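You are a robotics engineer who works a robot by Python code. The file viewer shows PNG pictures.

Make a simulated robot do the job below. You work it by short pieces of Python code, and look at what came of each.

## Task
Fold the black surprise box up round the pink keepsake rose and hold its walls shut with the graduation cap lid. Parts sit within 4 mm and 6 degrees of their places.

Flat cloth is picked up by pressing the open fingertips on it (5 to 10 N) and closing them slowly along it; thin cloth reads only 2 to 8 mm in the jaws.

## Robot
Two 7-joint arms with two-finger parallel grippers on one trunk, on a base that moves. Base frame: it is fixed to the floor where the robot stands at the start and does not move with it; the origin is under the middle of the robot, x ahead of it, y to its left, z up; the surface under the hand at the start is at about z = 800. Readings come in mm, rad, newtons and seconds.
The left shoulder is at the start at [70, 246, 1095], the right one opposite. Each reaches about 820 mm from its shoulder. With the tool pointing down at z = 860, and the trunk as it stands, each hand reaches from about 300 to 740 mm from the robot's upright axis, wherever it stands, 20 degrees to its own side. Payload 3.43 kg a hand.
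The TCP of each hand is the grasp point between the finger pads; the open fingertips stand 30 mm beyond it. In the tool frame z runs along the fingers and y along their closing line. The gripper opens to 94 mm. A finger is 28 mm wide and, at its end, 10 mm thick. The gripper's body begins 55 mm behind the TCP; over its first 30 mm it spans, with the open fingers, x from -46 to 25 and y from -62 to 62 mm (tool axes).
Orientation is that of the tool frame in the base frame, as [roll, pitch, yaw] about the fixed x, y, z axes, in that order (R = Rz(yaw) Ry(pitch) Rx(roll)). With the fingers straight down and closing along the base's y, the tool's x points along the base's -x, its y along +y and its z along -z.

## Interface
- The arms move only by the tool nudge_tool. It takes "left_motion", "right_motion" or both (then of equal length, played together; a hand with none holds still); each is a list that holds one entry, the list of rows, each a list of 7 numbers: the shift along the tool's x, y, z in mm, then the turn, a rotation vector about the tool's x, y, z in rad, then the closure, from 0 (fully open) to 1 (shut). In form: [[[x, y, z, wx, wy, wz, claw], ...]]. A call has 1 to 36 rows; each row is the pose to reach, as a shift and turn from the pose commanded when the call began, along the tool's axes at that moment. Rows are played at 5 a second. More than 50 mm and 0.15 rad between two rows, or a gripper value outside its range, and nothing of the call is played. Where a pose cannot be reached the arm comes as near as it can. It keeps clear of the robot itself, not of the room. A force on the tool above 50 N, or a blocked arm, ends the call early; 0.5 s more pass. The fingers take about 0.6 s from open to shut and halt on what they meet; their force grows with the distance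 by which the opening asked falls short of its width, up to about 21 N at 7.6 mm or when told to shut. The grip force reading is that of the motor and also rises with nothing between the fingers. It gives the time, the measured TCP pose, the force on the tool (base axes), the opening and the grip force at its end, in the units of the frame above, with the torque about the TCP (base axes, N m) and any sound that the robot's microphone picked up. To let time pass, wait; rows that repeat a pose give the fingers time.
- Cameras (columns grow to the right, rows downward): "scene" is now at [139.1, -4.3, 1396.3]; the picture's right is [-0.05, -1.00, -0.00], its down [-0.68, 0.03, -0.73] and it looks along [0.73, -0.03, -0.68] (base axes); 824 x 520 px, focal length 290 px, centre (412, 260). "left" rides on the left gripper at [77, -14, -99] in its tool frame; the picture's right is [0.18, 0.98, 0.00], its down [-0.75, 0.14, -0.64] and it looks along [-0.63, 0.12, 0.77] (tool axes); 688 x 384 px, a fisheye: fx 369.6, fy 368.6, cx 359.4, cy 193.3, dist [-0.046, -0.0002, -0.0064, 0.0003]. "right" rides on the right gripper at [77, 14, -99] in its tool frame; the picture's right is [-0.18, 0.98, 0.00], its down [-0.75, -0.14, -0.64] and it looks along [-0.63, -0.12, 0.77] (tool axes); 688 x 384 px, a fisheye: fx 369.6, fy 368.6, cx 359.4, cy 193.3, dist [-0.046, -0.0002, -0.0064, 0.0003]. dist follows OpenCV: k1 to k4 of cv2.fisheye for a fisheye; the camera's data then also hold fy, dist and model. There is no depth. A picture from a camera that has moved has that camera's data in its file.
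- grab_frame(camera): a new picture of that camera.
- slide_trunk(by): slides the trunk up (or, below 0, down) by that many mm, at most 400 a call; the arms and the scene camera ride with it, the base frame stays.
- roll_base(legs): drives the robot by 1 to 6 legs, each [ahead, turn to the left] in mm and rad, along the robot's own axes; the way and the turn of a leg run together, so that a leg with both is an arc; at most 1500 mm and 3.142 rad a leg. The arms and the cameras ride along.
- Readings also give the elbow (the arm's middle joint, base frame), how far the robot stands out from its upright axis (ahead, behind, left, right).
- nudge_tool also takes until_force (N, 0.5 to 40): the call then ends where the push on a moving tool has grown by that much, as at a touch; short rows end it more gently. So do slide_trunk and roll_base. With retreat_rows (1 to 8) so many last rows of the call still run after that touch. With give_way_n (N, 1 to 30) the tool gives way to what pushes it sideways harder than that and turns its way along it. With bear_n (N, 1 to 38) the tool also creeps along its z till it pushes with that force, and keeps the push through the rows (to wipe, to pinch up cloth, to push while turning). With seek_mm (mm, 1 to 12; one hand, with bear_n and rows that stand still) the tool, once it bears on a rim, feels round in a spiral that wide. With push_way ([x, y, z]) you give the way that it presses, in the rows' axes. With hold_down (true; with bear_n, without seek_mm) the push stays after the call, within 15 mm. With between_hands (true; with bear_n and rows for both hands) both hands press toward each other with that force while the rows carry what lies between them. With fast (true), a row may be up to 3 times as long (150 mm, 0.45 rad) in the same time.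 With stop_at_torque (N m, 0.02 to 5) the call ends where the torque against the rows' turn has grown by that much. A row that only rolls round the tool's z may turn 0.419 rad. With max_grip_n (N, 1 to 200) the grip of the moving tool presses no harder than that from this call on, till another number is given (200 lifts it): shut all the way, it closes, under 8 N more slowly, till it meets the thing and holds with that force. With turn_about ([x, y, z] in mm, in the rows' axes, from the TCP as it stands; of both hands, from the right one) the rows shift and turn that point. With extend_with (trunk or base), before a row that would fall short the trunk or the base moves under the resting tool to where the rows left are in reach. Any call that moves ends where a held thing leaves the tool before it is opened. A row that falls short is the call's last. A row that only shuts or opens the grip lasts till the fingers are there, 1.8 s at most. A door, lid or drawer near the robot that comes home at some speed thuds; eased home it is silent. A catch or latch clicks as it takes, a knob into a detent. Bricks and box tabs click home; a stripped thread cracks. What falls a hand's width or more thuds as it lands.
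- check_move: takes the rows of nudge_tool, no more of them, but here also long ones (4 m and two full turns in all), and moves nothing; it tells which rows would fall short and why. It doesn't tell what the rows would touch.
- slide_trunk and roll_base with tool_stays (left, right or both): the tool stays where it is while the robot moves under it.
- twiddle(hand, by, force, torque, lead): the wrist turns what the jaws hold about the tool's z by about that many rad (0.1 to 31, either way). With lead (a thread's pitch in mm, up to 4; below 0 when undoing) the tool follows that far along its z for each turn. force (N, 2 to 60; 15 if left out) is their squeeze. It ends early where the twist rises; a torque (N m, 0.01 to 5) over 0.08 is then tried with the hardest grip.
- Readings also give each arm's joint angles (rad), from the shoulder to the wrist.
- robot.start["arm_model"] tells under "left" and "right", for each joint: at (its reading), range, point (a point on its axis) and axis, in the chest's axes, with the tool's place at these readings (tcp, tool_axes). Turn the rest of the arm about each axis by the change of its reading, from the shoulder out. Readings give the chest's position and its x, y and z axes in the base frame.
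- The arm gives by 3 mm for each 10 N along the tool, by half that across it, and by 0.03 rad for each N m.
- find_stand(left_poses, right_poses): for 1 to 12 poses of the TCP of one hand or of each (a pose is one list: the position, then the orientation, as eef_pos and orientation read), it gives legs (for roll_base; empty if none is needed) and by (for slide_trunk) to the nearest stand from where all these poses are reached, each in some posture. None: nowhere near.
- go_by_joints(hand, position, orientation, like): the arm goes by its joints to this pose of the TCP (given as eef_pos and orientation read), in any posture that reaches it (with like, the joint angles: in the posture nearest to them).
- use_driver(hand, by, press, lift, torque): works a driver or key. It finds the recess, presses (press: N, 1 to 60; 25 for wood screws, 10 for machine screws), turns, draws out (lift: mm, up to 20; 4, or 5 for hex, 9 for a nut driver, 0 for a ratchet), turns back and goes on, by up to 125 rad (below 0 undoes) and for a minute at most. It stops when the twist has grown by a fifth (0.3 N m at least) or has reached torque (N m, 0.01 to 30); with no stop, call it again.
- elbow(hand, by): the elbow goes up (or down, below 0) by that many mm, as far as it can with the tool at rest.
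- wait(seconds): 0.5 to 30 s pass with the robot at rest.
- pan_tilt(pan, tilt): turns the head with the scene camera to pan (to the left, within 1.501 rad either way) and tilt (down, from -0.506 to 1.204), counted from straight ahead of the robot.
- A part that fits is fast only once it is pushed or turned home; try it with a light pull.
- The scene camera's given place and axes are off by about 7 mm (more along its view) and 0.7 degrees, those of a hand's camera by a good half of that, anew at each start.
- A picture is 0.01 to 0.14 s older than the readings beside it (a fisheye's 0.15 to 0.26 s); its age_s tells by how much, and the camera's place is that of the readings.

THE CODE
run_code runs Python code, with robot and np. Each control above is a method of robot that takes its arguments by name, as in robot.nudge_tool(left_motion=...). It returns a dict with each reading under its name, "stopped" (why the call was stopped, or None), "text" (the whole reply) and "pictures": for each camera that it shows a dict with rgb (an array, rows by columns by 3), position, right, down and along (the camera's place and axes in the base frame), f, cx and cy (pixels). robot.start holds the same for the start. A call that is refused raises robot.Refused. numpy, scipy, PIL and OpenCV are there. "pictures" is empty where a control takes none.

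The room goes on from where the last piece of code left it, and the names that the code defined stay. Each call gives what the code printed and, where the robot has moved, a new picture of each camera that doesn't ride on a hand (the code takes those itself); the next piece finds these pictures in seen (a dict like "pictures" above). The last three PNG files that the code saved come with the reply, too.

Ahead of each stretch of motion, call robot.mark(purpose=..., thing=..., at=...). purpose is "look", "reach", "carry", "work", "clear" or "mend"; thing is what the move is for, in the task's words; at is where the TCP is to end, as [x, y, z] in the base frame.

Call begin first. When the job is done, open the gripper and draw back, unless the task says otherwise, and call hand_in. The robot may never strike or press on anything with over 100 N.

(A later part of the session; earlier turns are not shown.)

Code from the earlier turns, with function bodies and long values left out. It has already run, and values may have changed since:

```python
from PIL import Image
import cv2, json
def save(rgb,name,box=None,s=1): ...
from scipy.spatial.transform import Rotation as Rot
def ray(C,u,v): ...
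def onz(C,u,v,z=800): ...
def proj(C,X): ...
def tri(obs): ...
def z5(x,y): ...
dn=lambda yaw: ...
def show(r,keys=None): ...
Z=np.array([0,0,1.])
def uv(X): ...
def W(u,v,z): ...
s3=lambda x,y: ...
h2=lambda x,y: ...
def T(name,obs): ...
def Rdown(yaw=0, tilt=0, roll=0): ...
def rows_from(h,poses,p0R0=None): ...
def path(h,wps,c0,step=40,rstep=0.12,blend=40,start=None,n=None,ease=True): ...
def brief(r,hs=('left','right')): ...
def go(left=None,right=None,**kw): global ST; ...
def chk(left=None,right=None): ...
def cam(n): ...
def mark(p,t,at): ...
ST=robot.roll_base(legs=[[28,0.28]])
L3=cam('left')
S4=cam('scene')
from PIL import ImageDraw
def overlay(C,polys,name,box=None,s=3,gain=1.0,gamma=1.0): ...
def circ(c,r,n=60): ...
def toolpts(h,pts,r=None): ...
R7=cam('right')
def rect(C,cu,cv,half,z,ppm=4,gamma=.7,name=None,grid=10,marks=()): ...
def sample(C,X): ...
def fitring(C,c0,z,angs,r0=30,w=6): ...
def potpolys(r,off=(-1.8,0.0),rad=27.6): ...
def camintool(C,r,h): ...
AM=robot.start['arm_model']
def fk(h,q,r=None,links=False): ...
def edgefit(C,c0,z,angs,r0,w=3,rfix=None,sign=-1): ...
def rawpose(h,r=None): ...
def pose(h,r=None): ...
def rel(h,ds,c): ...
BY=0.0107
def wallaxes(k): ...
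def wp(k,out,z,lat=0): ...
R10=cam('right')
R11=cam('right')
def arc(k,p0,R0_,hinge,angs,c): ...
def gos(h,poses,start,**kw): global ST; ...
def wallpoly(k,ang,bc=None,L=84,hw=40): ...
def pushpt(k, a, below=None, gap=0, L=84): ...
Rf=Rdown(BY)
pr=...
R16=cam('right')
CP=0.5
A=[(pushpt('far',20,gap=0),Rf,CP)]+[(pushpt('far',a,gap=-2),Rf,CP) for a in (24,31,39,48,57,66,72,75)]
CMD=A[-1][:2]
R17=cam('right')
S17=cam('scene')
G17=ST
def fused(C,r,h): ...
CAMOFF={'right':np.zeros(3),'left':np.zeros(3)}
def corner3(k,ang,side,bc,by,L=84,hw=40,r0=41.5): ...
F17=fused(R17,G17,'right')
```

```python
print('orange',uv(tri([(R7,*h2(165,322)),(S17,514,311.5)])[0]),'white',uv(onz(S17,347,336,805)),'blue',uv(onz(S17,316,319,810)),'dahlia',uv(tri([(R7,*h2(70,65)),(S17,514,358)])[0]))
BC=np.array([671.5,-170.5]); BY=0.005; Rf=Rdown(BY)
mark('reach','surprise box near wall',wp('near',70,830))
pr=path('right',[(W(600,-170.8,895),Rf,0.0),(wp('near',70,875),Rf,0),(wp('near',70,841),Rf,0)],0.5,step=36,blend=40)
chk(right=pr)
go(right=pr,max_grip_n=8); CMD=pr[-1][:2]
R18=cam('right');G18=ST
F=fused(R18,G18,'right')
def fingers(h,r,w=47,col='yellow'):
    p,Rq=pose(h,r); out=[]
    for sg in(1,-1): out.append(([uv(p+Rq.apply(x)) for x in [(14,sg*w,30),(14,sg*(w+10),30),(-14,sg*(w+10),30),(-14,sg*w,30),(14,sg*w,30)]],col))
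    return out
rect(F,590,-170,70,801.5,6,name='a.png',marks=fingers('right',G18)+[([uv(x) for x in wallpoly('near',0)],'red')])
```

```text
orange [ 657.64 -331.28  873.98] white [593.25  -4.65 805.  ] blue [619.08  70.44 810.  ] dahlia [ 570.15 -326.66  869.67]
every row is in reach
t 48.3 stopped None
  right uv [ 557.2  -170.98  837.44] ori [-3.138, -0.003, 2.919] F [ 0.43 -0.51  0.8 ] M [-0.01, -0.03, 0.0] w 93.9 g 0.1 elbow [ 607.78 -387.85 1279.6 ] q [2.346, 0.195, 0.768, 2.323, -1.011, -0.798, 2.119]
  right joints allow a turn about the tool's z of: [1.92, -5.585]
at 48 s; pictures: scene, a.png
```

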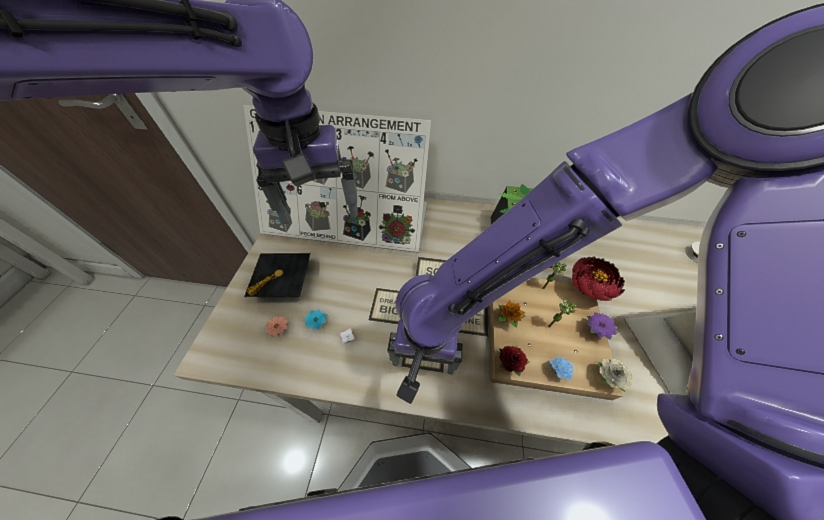

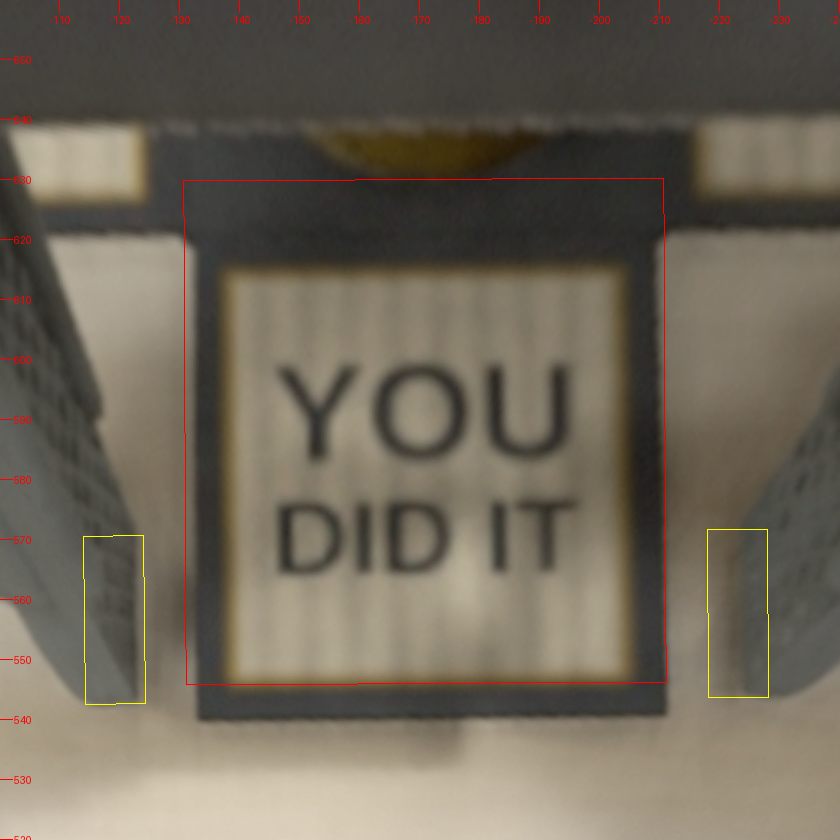

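```python
def toolcam(C,h):
    s=1 if h=='right' else -1
    A=Rot.from_euler('xyz',[-39.9,0.0,90+10.65*s],degrees=True).as_matrix()
    D=dict(C); D['position']=np.array([77,14*s,-99.])+CAMOFF[h]; D['right'],D['down'],D['along']=A.T; return D
Ct=toolcam(R10,'right')
for p in [(472,254),(514,354),(946,171),(950,288)]: print(onz(Ct,*h2(*p),30))
Cl=toolcam(L3,'left')
for p in [(477,183),(477,290),(946,257),(906,355)]: print('L',onz(Cl,*h2(*p),30))
def trect(C,h,z=28.5,cx=0,half=80,ppm=6,name='a.png',gamma=.7):
    D=toolcam(C,h); n=int(2*half*ppm); a=(np.arange(n)+.5)/ppm-half
    yy,xx=np.meshgrid(-a,cx+a)
    q=proj(D,np.stack([xx.ravel(),yy.ravel(),np.full(n*n,z)],1)).astype(np.float32)
    im=cv2.remap(np.asarray(C['rgb']).astype(np.uint8),q[:,0].reshape(n,n),q[:,1].reshape(n,n),cv2.INTER_CUBIC)
    I=Image.fromarray(((im/255.)**gamma*255).astype(np.uint8));d=ImageDraw.Draw(I)
    for g in range(-200,200,10):
        y=(g-cx+half)*ppm; d.line([(0,y),(14,y)],fill='red'); d.text((16,y-5),str(g),fill='red')
        x=(half-g)*ppm; d.line([(x,0),(x,14)],fill='red'); d.text((x-8,15),str(g),fill='red')
    I.save(name)
go(right=rel('right',[(-1,0.5,-z) for z in (4,6,7.5,9,10.5,12,13.5,15,16.5)],0.0),until_force=3)
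go(right=rel('right',[(0,0,0)]*4,[0.1,0.2,0.25,0.25]))
R19=cam('right');G19=ST
trect(R19,'right',cx=-20,name='a.png'); trect(R11,'right',cx=20,name='b.png')
```

```text
[ 16.   -49.74  30.  ]
[-10.83 -49.69  30.  ]
[16.61 47.29 30.  ]
[-10.97  47.46  30.  ]
L [ 13.62 -50.42  30.  ]
L [-11.88 -50.09  30.  ]
L [14.25 45.53 30.  ]
L [-11.97  45.46  30.  ]
t 50.0 stopped stopped in row 6 (right hand): the force on the tool changed by as much as was asked; the commanded pose now lies on the row's line, as far along as the tool got
  right uv [ 557.43 -170.2   829.48] ori [-3.14, -0.003, 2.919] F [ 0.19  0.05 -0.2 ] M [-0.01, -0.04, -0.01] w 93.9 g 0.1 elbow [ 609.7  -377.32 1280.5 ] q [2.33, 0.169, 0.752, 2.313, -1.042, -0.766, 2.131]
  right joints allow a turn about the tool's z of: [1.745, -5.585] | stopped in row 6 (right hand): the force on the tool changed by as much as was asked; the commanded pose now lies on the row's line, as far along as the tool got
t 51.5 stopped None
  right uv [ 557.67 -169.8   829.32] ori [-3.142, -0.003, 2.918] F [-0.41  0.42 -0.6 ] M [-0.03, 0.01, -0.03] w 80.7 g 6.7 elbow [ 609.7  -377.32 1280.5 ] q [2.328, 0.169, 0.752, 2.311, -1.042, -0.766, 2.129]
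  right joints allow a turn about the tool's z of: [1.745, -5.585]
at 51 s; pictures: scene, a.png, b.png
```

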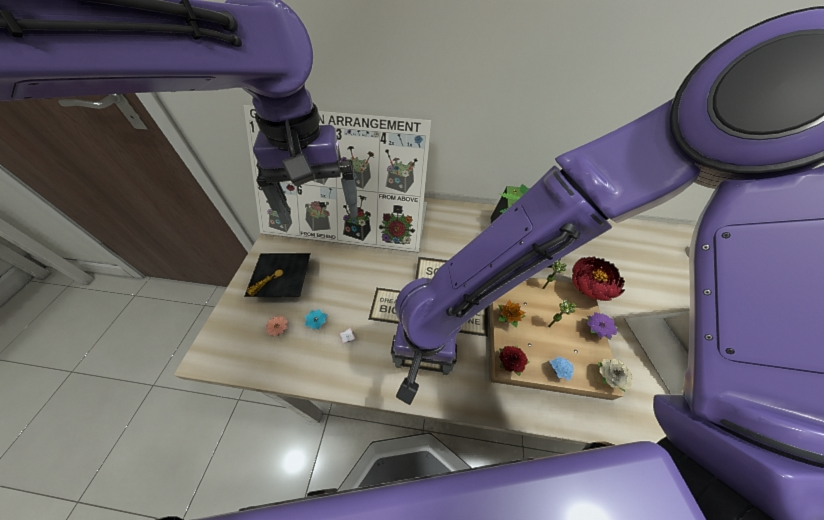

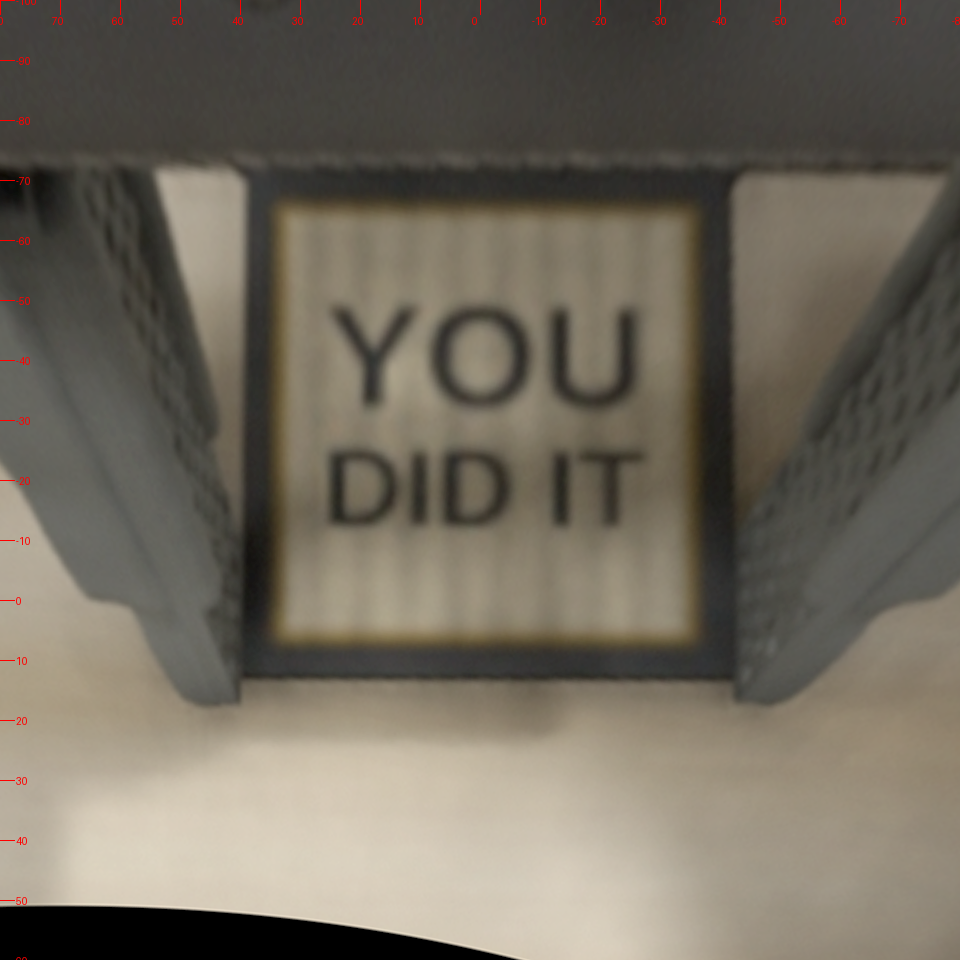

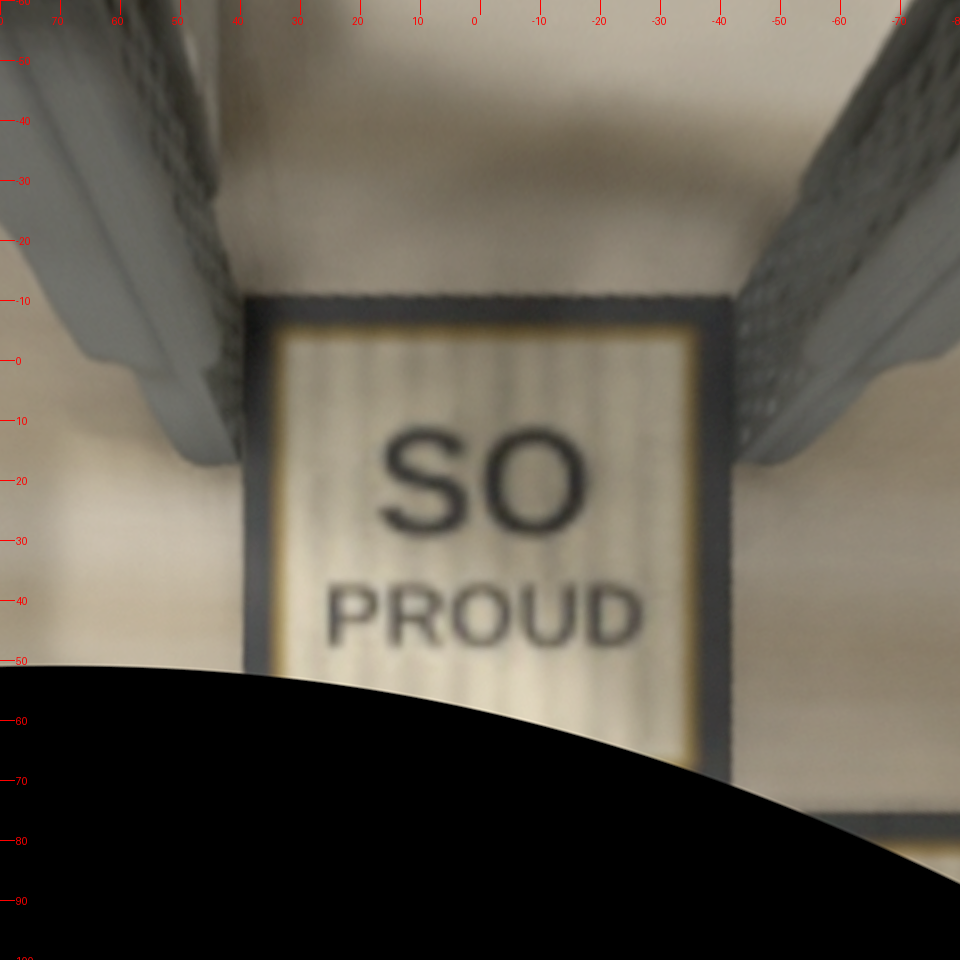

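```python
CAMOFF={'right':np.array([-2.7,1.2,0]),'left':np.array([-1.0,2.4,0])}
p0,Q0=pose('right'); n,t=wallaxes('near'); H=p0-n*73-Z*28.8
angs=[2,6,11,17,23,30,37,44,50,55,58,60]
A=arc('near',p0,Q0,H,angs,0.25)
drag=W(-4,22,0)
A=[(p+drag*(lambda s:3*s*s-2*s**3)(np.clip((a-4)/45,0,1)),Q,c_) for (p,Q,c_),a in zip(A,angs)]
chk(right=A)
mark('work','surprise box near wall',A[-1][0])
gos('right',A,(p0,Q0)); CMD=A[-1][:2]; HN=H+drag
R20=cam('right');G20=ST
gos('right',[(CMD[0],CMD[1],0.0)],CMD)
R21=cam('right');G21=ST;S21=cam('scene')
BC=(uv(HN-n*41.5))[:2]; print(BC)
save(R20['rgb'],'r.png',s=2)
overlay(fused(R21,G21,'right'),[(wallpoly('near',a),col) for a,col in((25,'yellow'),(30,'red'))],'a.png',(0,0,688,300),2,gamma=.8)
```

```text
every row is in reach
t 54.2 stopped None
  right uv [ 616.71 -147.64  879.12] ori [3.127, -1.047, 2.925] F [-0.94  0.91  1.8 ] M [-0.04, -0.07, 0.02] w 80.7 g 7.2 elbow [ 672.99 -423.14 1135.9 ] q [1.792, 0.4, 0.935, 1.543, 0.25, -1.833, 1.555]
  right joints allow a turn about the tool's z of: [1.92, -5.76]
t 54.8 stopped None
  right uv [ 616.79 -147.87  878.97] ori [3.127, -1.047, 2.923] F [-0.68 -0.16  0.  ] M [0.03, -0.01, 0.0] w 94.0 g 0.1 elbow [ 672.99 -423.14 1135.9 ] q [1.792, 0.4, 0.935, 1.543, 0.25, -1.834, 1.555]
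  right joints allow a turn about the tool's z of: [1.92, -5.76]
[ 668.17 -147.23]
at 55 s; pictures: scene, r.png, a.png
```

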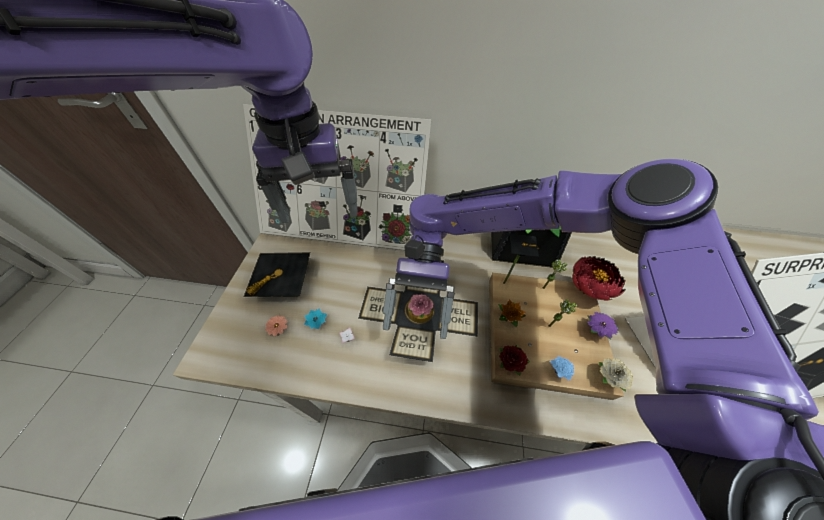

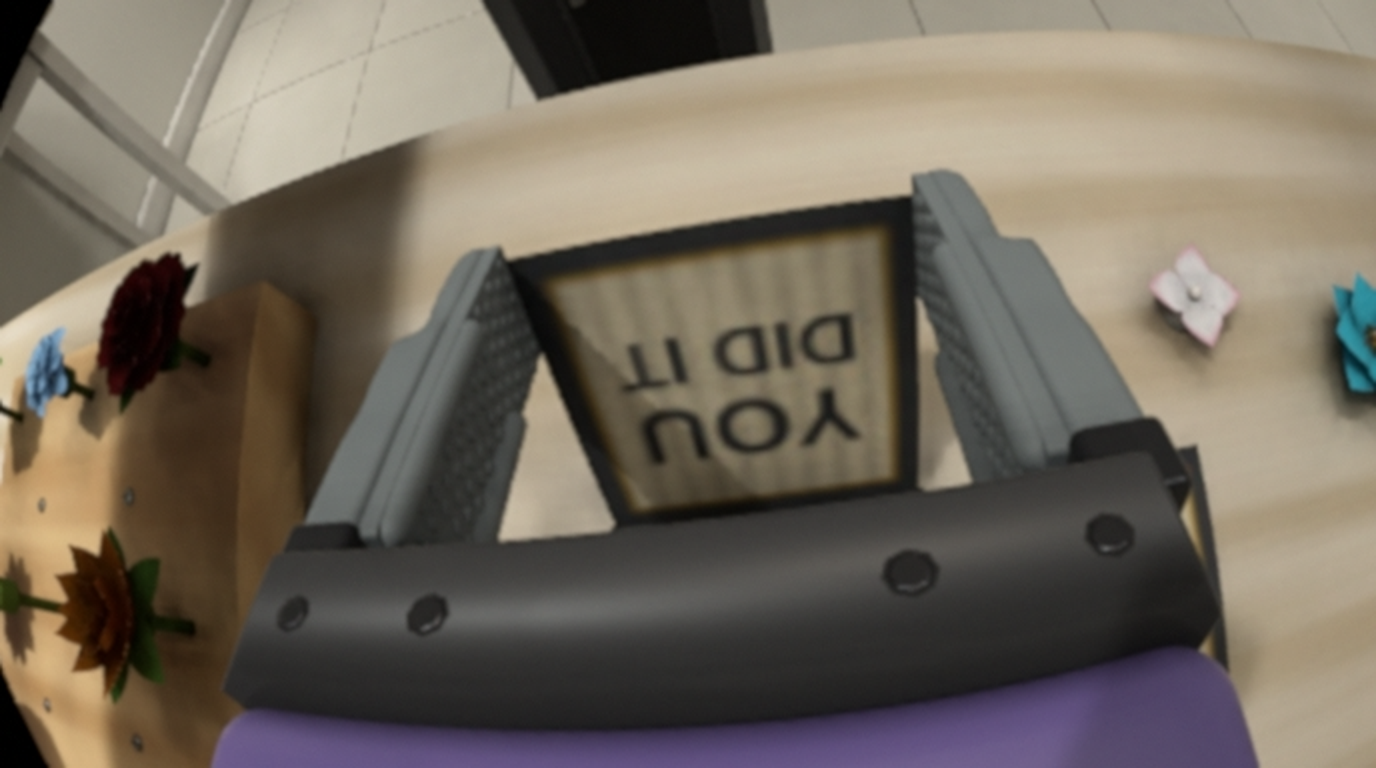

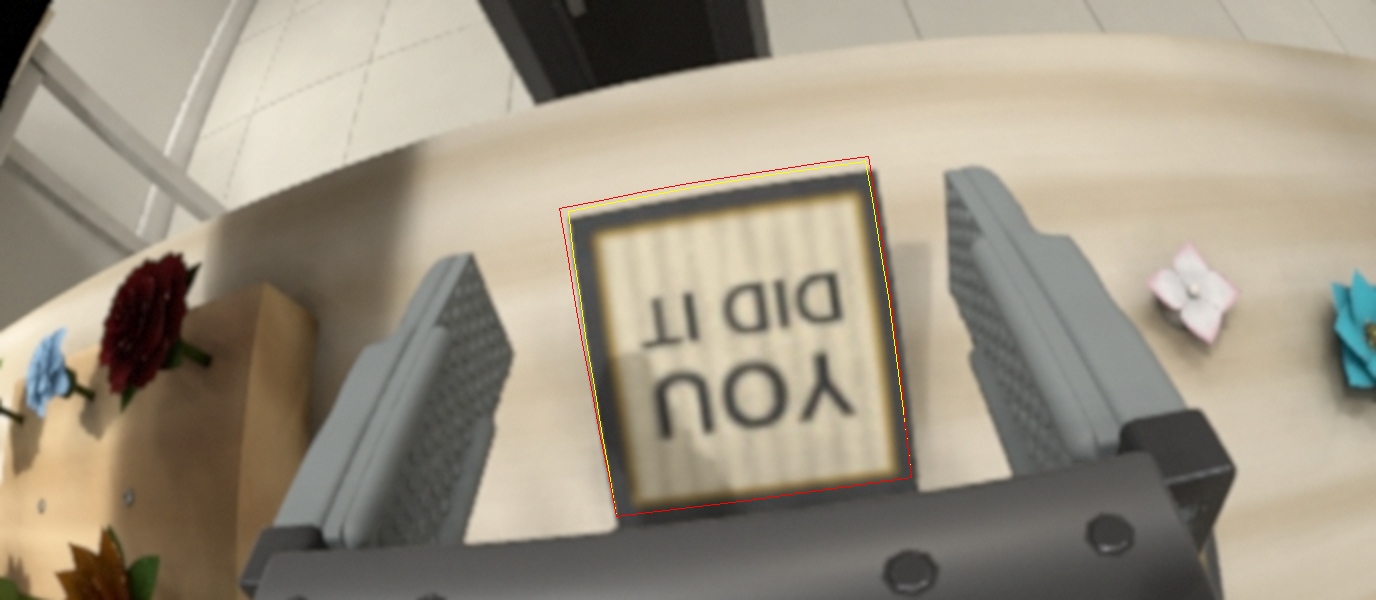

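```python
rect(S21,670,-150,140,801.5,4,name='b.png',grid=20)
BC=np.array([670.,-147.]); BY=0.005
Rr=Rdown(BY+np.pi/2); 
def Rl(lean): return Rdown(BY-np.pi/2,np.radians(lean))
def Rrr(lean): return Rdown(BY+np.pi/2,np.radians(lean))
wr=[(W(640,-125,915),Rdown(0.45,-0.5),0),(wp('left',62,895),Rdown(1.35,0),0),(wp('left',71,868),Rr,0),(wp('left',71,843),Rr,0)]
pr=path('right',wr,0,step=32,rstep=0.125,blend=25); N=len(pr); print(N)
pl=path('left',[(W(670,120,1045),Rdown(-0.3,0.1),0.2),(W(668,135,965),Rl(25),0.5)],0,step=32,rstep=0.125,blend=40,n=N)
for (p,Q,_),(q,_,_) in zip(pr,pl): print(uv(p+Q.apply([0,0,30])).round(),uv(p+Q.apply([0,0,-190])).round(),uv(q).round())
chk(left=pl,right=pr)
```

```text
19
[ 593. -147.  865.] [ 779. -143.  982.] [ 687.   28. 1075.]
[ 597. -145.  869.] [ 774. -132.  999.] [ 684.   43. 1070.]
[ 603. -142.  872.] [ 766. -120. 1019.] [ 681.   61. 1064.]
[ 609. -140.  877.] [ 756. -109. 1038.] [ 677.   79. 1058.]
[ 616. -137.  881.] [ 745.  -99. 1055.] [ 674.   98. 1052.]
[ 622. -134.  885.] [ 732.  -90. 1071.] [ 671.  115. 1046.]
[ 629. -128.  888.] [ 720.  -82. 1082.] [ 670.  121. 1040.]
[ 634. -119.  885.] [ 713.  -73. 1085.] [ 670.  122. 1033.]
[ 639. -109.  882.] [ 706.  -66. 1087.] [ 670.  124. 1026.]
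[644. -99. 879.] [ 699.  -59. 1088.] [ 669.  125. 1019.]
[649. -89. 876.] [ 692.  -54. 1089.] [ 669.  126. 1013.]
[654. -79. 873.] [ 686.  -50. 1089.] [ 669.  127. 1006.]
[659. -68. 871.] [ 680.  -47. 1089.] [669. 129. 999.]
[664. -57. 868.] [ 675.  -45. 1087.] [669. 130. 992.]
[668. -47. 866.] [ 671.  -44. 1086.] [669. 131. 985.]
[669. -40. 855.] [ 669.  -40. 1075.] [668. 132. 979.]
[669. -36. 840.] [ 669.  -36. 1060.] [668. 134. 972.]
[669. -35. 822.] [ 669.  -35. 1042.] [668. 135. 967.]
[669. -35. 813.] [ 669.  -35. 1033.] [668. 135. 965.]
every row is in reach
at 55 s; pictures: scene, b.png
```

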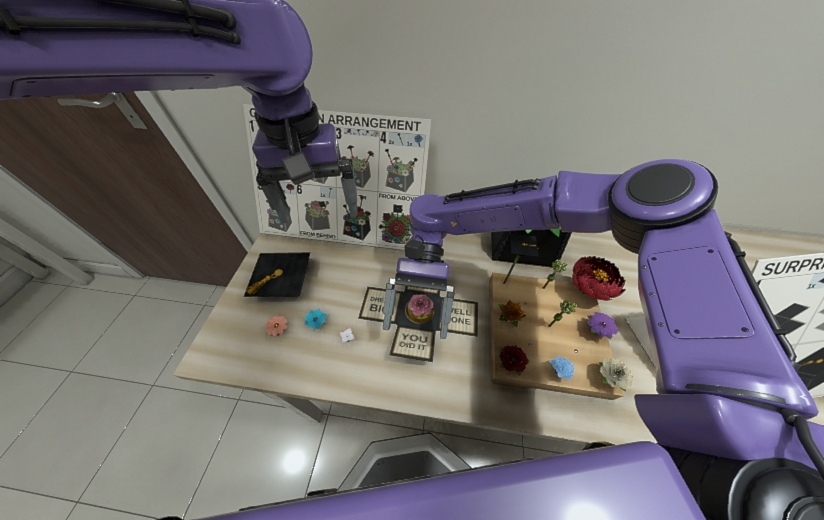

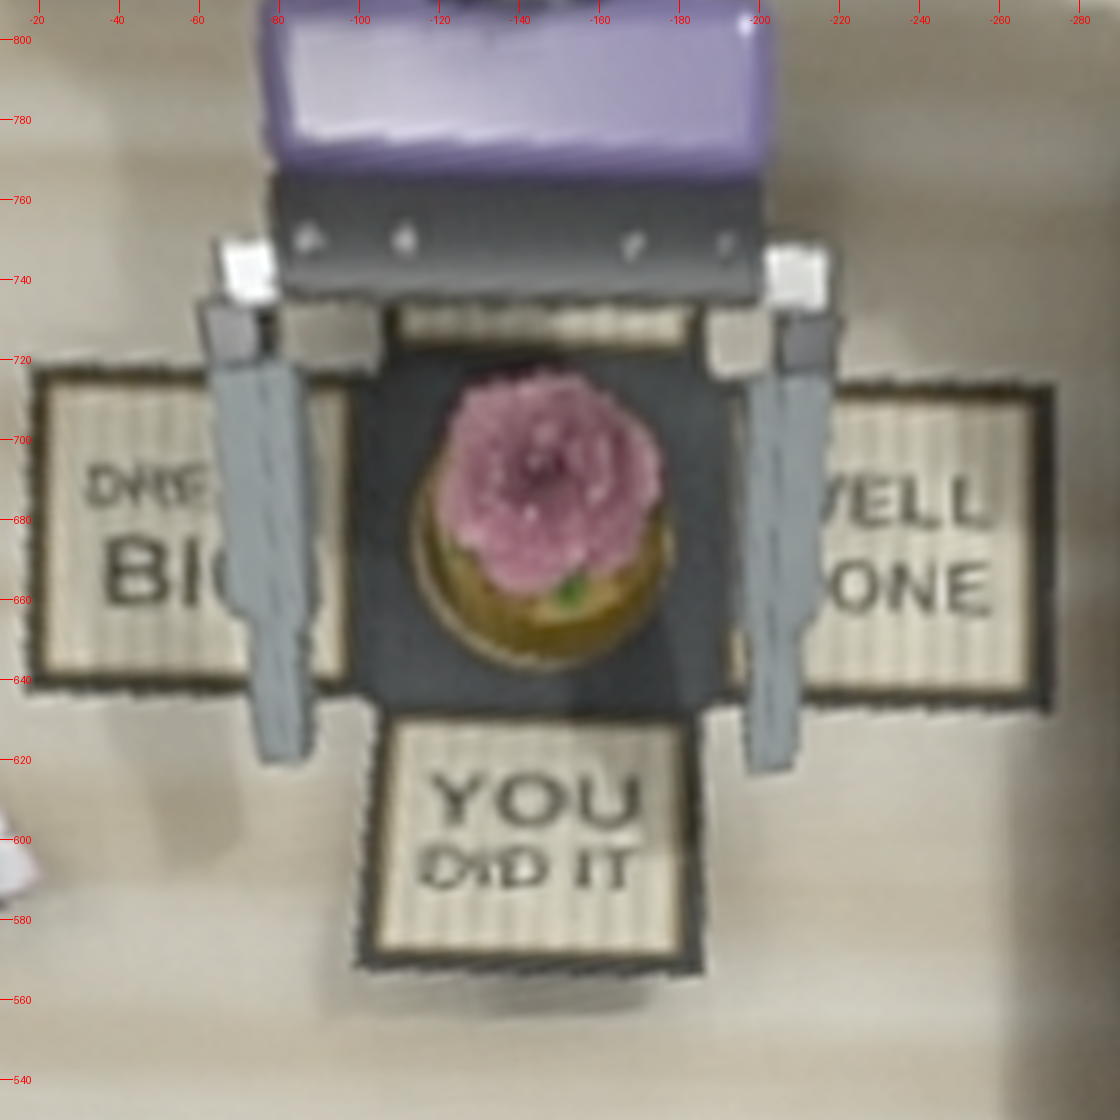

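```python
BC=np.array([669.8,-148.3]); BY=-0.007
Rr=Rdown(BY+np.pi/2)
wr=[(W(640,-125,915),Rdown(0.45,-0.5),0),(wp('left',62,895),Rdown(1.35,0),0),(wp('left',71,868),Rr,0),(wp('left',71,842),Rr,0)]
pr=path('right',wr,0,step=32,rstep=0.125,blend=25); N=len(pr)
pl=path('left',[(W(670,120,1045),Rdown(-0.3,0.1),0.2),(W(668,135,965),Rl(25),0.5)],0,step=32,rstep=0.125,blend=40,n=N)
mark('reach','surprise box left wall',wp('left',71,830))
go(left=pl,right=pr)
R22=cam('right');G22=ST;L22=cam('left');S22=cam('scene')
rect(fused(R22,G22,'right'),670,-60,70,801.5,6,name='a.png',marks=fingers('right',G22)+[([uv(x) for x in wallpoly('left',0)],'red')])
save(L22['rgb'],'l.png',s=2)
```

```text
t 59.4 stopped None
  left uv [666.29 135.14 965.46] ori [-3.14, 0.434, 1.33] F [-0.29 -0.07  0.1 ] M [0.01, 0.04, 0.02] w 47.2 g 0.0 elbow [ 349.55  313.99 1183.7 ] q [2.122, 0.922, 0.988, 1.723, -0.407, -1.497, -0.857]
  right uv [668.71 -35.52 841.42] ori [3.136, -0.007, -1.807] F [-1.2  -0.59  0.4 ] M [0.04, -0.01, -0.01] w 94.0 g 0.1 elbow [ 672.14 -356.33 1124.7 ] q [1.698, 0.19, 1.257, 1.599, -0.997, -1.525, 0.538]
  left joints allow a turn about the tool's z of: [2.443, -4.887] | right joints allow a turn about the tool's z of: [3.142, -3.84]
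at 59 s; pictures: scene, a.png, l.png
```

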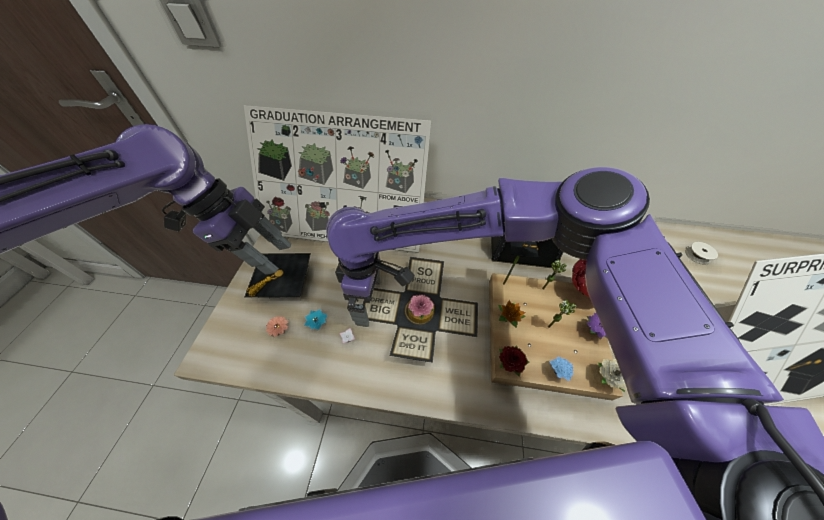

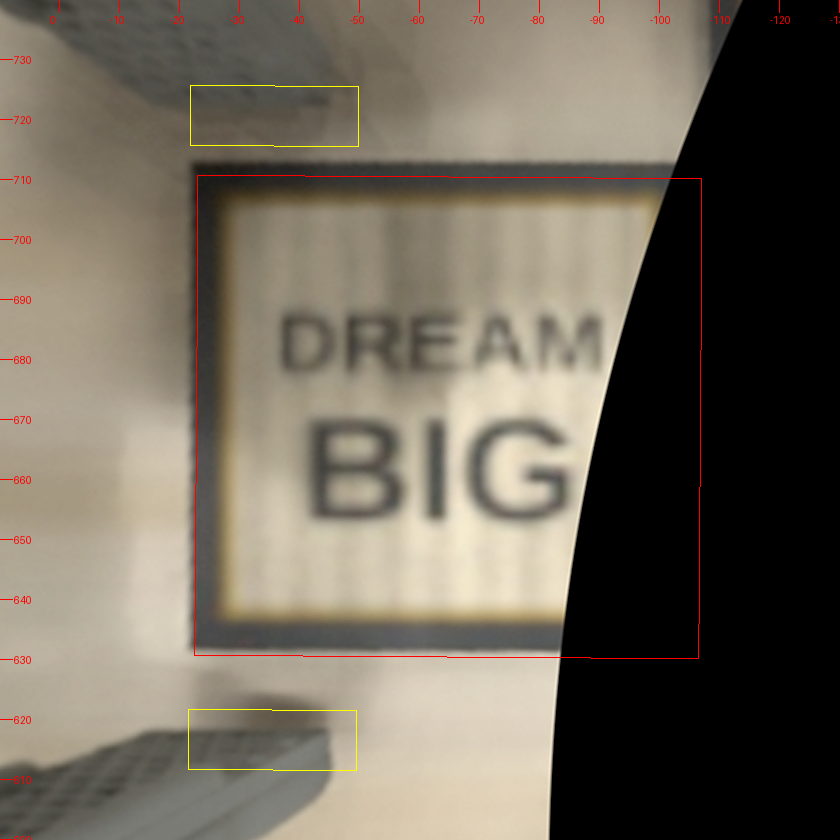

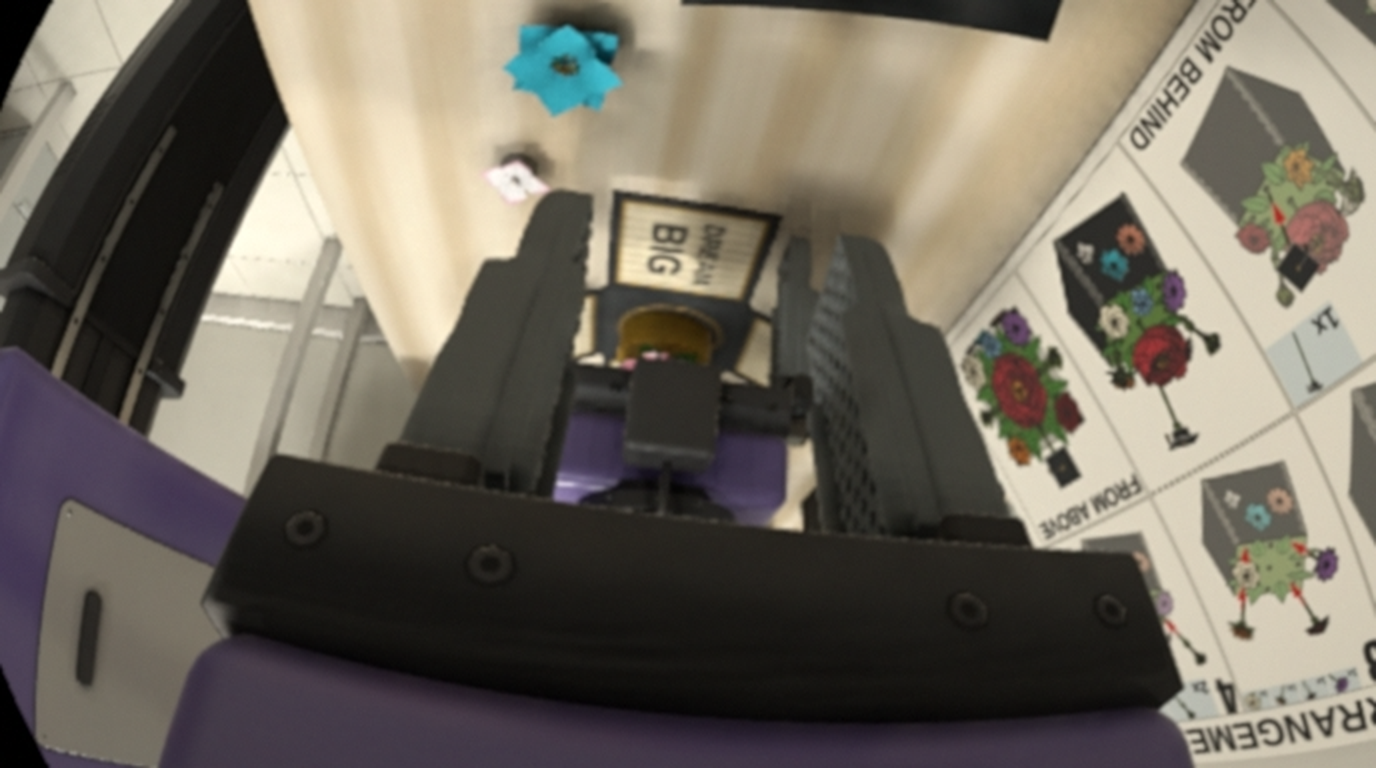

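```python
def ik_track(h,q,poses,sub=4):
    q=np.array(q,float); lim=np.array(AM[h]['range']); out=[]
    pc,Rc=fk(h,q); pm,Rm=pc,Rc
    for p,Q,_ in poses:
        for it in range(12):
            pc,Rc=fk(h,q); e=np.r_[(p-pc)/300,(Q*Rc.inv()).as_rotvec()]
            if np.linalg.norm(e)<1e-3: break
            J=np.zeros((6,7))
            for j in range(7):
                dq=q.copy();dq[j]+=1e-4;p2,R2=fk(h,dq);J[:,j]=np.r_[(p2-pc)/300,(R2*Rc.inv()).as_rotvec()]/1e-4
            d=J.T@np.linalg.solve(J@J.T+1e-4*np.eye(6),e); d*=min(1,0.08/np.abs(d).max())
            q=np.clip(q+d,lim[:,0],lim[:,1])
        out.append(q.copy())
    return out
def elb(h,q): return uv(fk(h,q,links=True)[2][3])
qs=ik_track('right',G21['right_joint angles'],pr); print('pred',qs[-1],elb('right',qs[-1]),'actual',G22['right_joint angles'])
go(right=rel('right',[(3,0,-z) for z in (5,7.5,9,10.5,12,13.5,15,16.5,18)],0.0),until_force=3)
go(right=rel('right',[(0,0,0)]*4,[0.1,0.2,0.25,0.25]))
R23=cam('right');G23=ST
trect(R23,'right',cx=20,name='a.png')
p0,Q0=pose('right'); n,t=wallaxes('left'); H=p0-n*70.5-Z*28.8
A=arc('left',p0,Q0,H,angs,0.25)
for q in ik_track('right',ST['right_joint angles'],A): print(q,elb('right',q))
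chk(right=A)
```

```text
pred [ 1.71  0.19  1.25  1.6  -1.   -1.51  0.54] [ 669.4  -358.09 1126.43] actual [1.698, 0.19, 1.257, 1.599, -0.997, -1.525, 0.538]
t 61.5 stopped stopped in row 8 (right hand): the force on the tool changed by as much as was asked; the commanded pose now lies on the row's line, as far along as the tool got
  right uv [671.14 -34.97 829.66] ori [3.138, -0.007, -1.807] F [0.86 0.72 0.  ] M [0.02, -0.04, 0.01] w 93.9 g 0.1 elbow [ 667.74 -357.28 1116.6 ] q [1.684, 0.185, 1.246, 1.588, -1.016, -1.51, 0.531]
  right joints allow a turn about the tool's z of: [3.142, -3.84] | stopped in row 8 (right hand): the force on the tool changed by as much as was asked; the commanded pose now lies on the row's line, as far along as the tool got
t 63.1 stopped None
  right uv [671.96 -35.61 830.18] ori [3.139, -0.005, -1.807] F [-0.55  0.59  0.4 ] M [0.02, -0.04, -0.02] w 80.7 g 7.9 elbow [ 669.17 -355.5  1118.3 ] q [1.686, 0.185, 1.244, 1.588, -1.016, -1.51, 0.529]
  right joints allow a turn about the tool's z of: [3.142, -3.84]
[ 1.68  0.22  1.25  1.62 -1.04 -1.48  0.52] [ 671.36 -364.44 1117.44]
[ 1.68  0.28  1.27  1.68 -1.1  -1.41  0.51] [ 673.91 -381.53 1115.81]
[ 1.66  0.35  1.3   1.75 -1.17 -1.34  0.49] [ 675.73 -403.08 1112.52]
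[ 1.64  0.44  1.32  1.83 -1.26 -1.24  0.46] [ 675.83 -428.95 1106.67]
[ 1.61  0.53  1.35  1.91 -1.34 -1.14  0.43] [ 673.57 -454.56 1099.02]
[ 1.57  0.63  1.38  1.99 -1.43 -1.02  0.38] [ 667.88 -483.69 1088.5 ]
[ 1.52  0.73  1.4   2.05 -1.51 -0.9   0.32] [ 659.09 -511.25 1076.85]
[ 1.46  0.83  1.43  2.1  -1.58 -0.76  0.23] [ 647.59 -536.76 1065.38]
[ 1.4   0.9   1.45  2.14 -1.62 -0.63  0.14] [ 636.24 -556.4  1056.38]
[ 1.35  0.96  1.46  2.16 -1.63 -0.52  0.03] [ 626.28 -570.94 1049.85]
[ 1.33  0.99  1.46  2.17 -1.61 -0.45 -0.05] [ 620.38 -578.65 1046.36]
[ 1.31  1.01  1.47  2.17 -1.59 -0.4  -0.12] [ 616.48 -583.44 1044.17]
every row is in reach
at 63 s; pictures: scene, a.png
```

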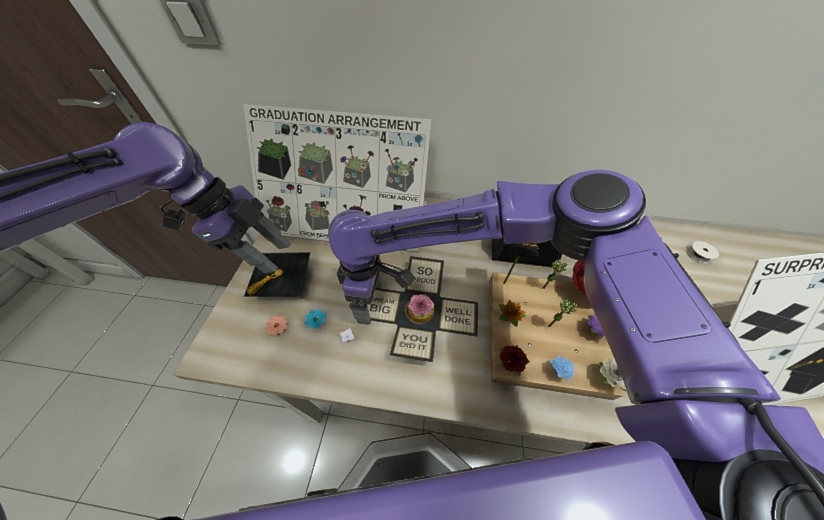

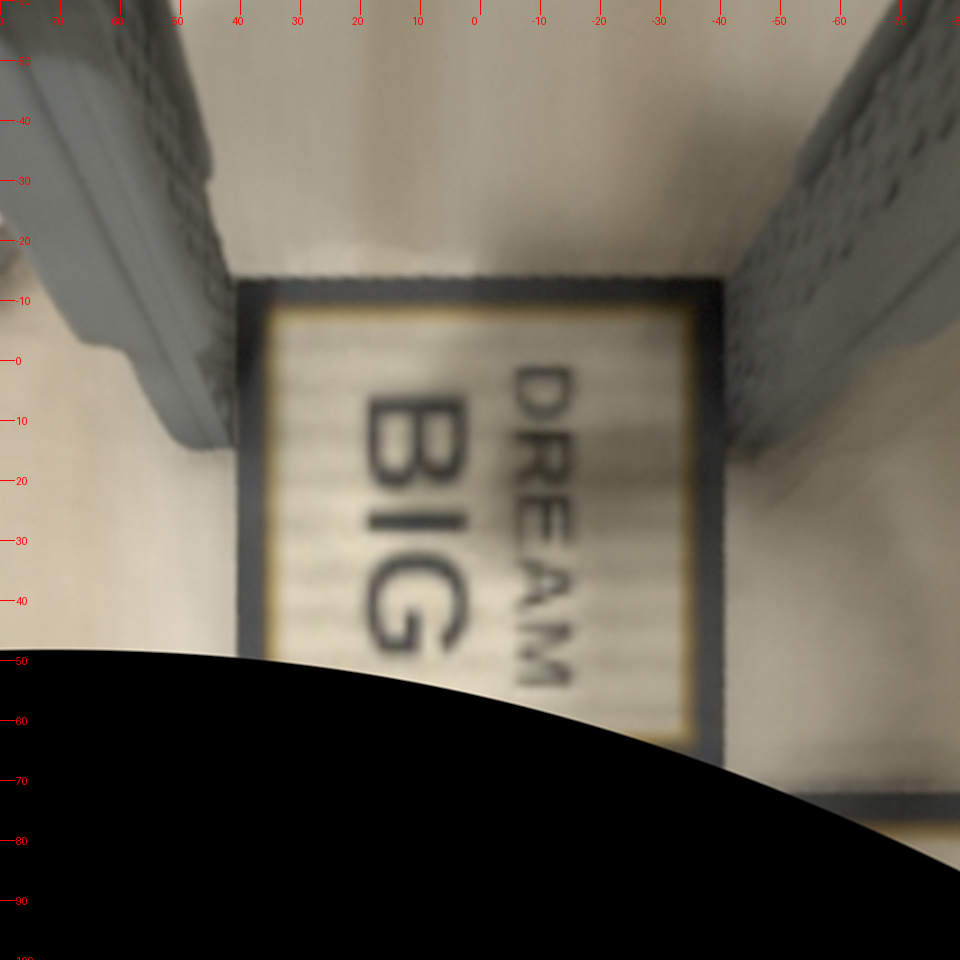

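```python
def jac(h,q):
    pc,Rc=fk(h,q);J=np.zeros((6,7))
    for j in range(7):
        dq=q.copy();dq[j]+=1e-4;p2,R2=fk(h,dq);J[:,j]=np.r_[(p2-pc)/300,(R2*Rc.inv()).as_rotvec()]/1e-4
    return J
def sim_elbow(h,q,by):
    q=np.array(q,float); p,Q=fk(h,q); z0=elb(h,q)[2]
    for i in range(200):
        nv=np.linalg.svd(jac(h,q))[2][-1]
        if (elb(h,q+nv*.01)[2]-elb(h,q)[2])*by<0: nv=-nv
        q2=ik_track(h,q+nv*0.03,[(p,Q,0)])[0]
        if (elb(h,q2)[2]-elb(h,q)[2])*np.sign(by)<0.2: break
        q=q2
        if abs(elb(h,q)[2]-z0)>=abs(by): break
    return q
def segpts(a,b,n=12): return np.array([np.array(a)+(np.array(b)-np.array(a))*s for s in np.linspace(0,1,n)])
OBS={'scard':np.vstack([segpts((677,-603,1067),(534,-641,800)),segpts((677,-603,1067),(786,-998,1070),20)]),
     'pick':np.array([(749+a,-331+b,972) for a in(-22,22) for b in(-22,22)]),
     'gcard':np.vstack([segpts((832,-125,800),(991,-125,1069)),segpts((991,-125,1069),(991,300,1069),20),segpts((911,-125,935),(911,300,935),20)]),
     'planter':np.array([(845,-310,925),(845,-460,925),(975,-310,925)]),'orange':np.array([(658,-305,878),(658,-331,885),(570,-300,875)])}
def armpts(h,q):
    p,Q,l=fk(h,q,links=True); l=np.array([uv(x) for x in l]); p=uv(p)
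    return np.vstack([segpts(l[2],l[3]),segpts(l[3],l[4],6),segpts(l[4],l[5]),segpts(l[5],p+uv(Q.apply([0,0,-85])),6)])
def report(h,qs,label=''):
    d={k:min(np.linalg.norm(armpts(h,q)[:,None]-v[None],axis=2).min() for q in qs).round() for k,v in OBS.items()}
    lim=np.array(AM[h]['range']); mg=np.min([np.minimum(q-lim[:,0],lim[:,1]-q) for q in qs],0)
    print(label,{k:int(v) for k,v in d.items()},'margin',mg.min().round(2),'j',mg.argmin()+1,'end elbow',elb(h,qs[-1]).round(),'q',qs[-1],'maxstep',np.abs(np.diff(qs,axis=0)).max().round(2) if len(qs)>1 else 0)
    return qs[-1]
for by in (60,90,130):
    q=sim_elbow('right',ST['right_joint angles'],by); print(by,q,elb('right',q))
    q=report('right',ik_track('right',q,A),'left arc')
    w2=path('right',[(wp('right',0,900),Rdown(BY+np.pi/2,0.35),0),(wp('right',70,880),Rr,0),(wp('right',70,830),Rr,0)],0,start=A[-1][:2])
    q=report('right',ik_track('right',q,w2),'to right')
    A2=arc('right',wp('right',70,830),Rr,wp('right',0,801),angs,0.25)
    q=report('right',ik_track('right',q,A2),'right arc')
```

```text
60 [ 1.93  0.07  0.98  1.59 -0.82 -1.22  0.36] [ 649.99 -328.55 1180.72]
left arc {'scard': 78, 'pick': 61, 'gcard': 204, 'planter': 186, 'orange': 106} margin 0.34 j 4 end elbow [ 636. -561. 1118.] q [ 1.78  0.9   0.97  2.17 -1.57 -0.11 -0.11] maxstep 0.12
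to right {'scard': 83, 'pick': 64, 'gcard': 208, 'planter': 183, 'orange': 59} margin 0.26 j 4 end elbow [ 625. -536. 1205.] q [ 2.19  0.76  0.67  2.23 -1.14 -1.14  0.27] maxstep 0.15
right arc {'scard': 167, 'pick': 81, 'gcard': 200, 'planter': 184, 'orange': 64} margin 0.13 j 2 end elbow [ 595. -253. 1216.] q [ 2.12 -0.27  0.58  1.54 -0.09 -2.12  0.57] maxstep 0.12
90 [ 2.04 -0.02  0.85  1.59 -0.68 -1.09  0.24] [ 631.89 -309.42 1208.72]
left arc {'scard': 178, 'pick': 67, 'gcard': 204, 'planter': 188, 'orange': 106} margin 0.34 j 4 end elbow [ 640. -497. 1209.] q [ 2.15  0.61  0.55  2.17 -1.56  0.3  -0.08] maxstep 0.26
to right {'scard': 185, 'pick': 70, 'gcard': 208, 'planter': 183, 'orange': 59} margin 0.0 j 2 end elbow [ 504. -262. 1313.] q [ 2.63 -0.38  0.09  2.23 -2.55  0.51  1.34] maxstep 0.26
right arc {'scard': 352, 'pick': 80, 'gcard': 191, 'planter': 184, 'orange': 64} margin 0.0 j 2 end elbow [ 536. -254. 1286.] q [ 2.47 -0.4  -0.13  1.33 -2.86  2.05  1.49] maxstep 0.19
130 [ 2.25 -0.25  0.62  1.59 -0.27 -0.87 -0.08] [ 580.9  -263.25 1248.77]
left arc {'scard': 102, 'pick': 62, 'gcard': 204, 'planter': 187, 'orange': 106} margin 0.18 j 2 end elbow [ 639. -547. 1144.] q [ 1.9   0.84  0.83  2.17 -0.9  -0.   -0.77] maxstep 0.14
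to right {'scard': 120, 'pick': 67, 'gcard': 208, 'planter': 183, 'orange': 59} margin 0.26 j 4 end elbow [ 582. -407. 1309.] q [ 2.52  0.2   0.29  2.23 -0.66 -0.54 -0.27] maxstep 0.15
right arc {'scard': 303, 'pick': 81, 'gcard': 200, 'planter': 184, 'orange': 64} margin 0.0 j 2 end elbow [ 567. -228. 1226.] q [ 2.2  -0.4   0.47  1.54 -0.02 -1.98  0.4 ] maxstep 0.16
at 63 s; pictures: none, as the robot has not moved
```

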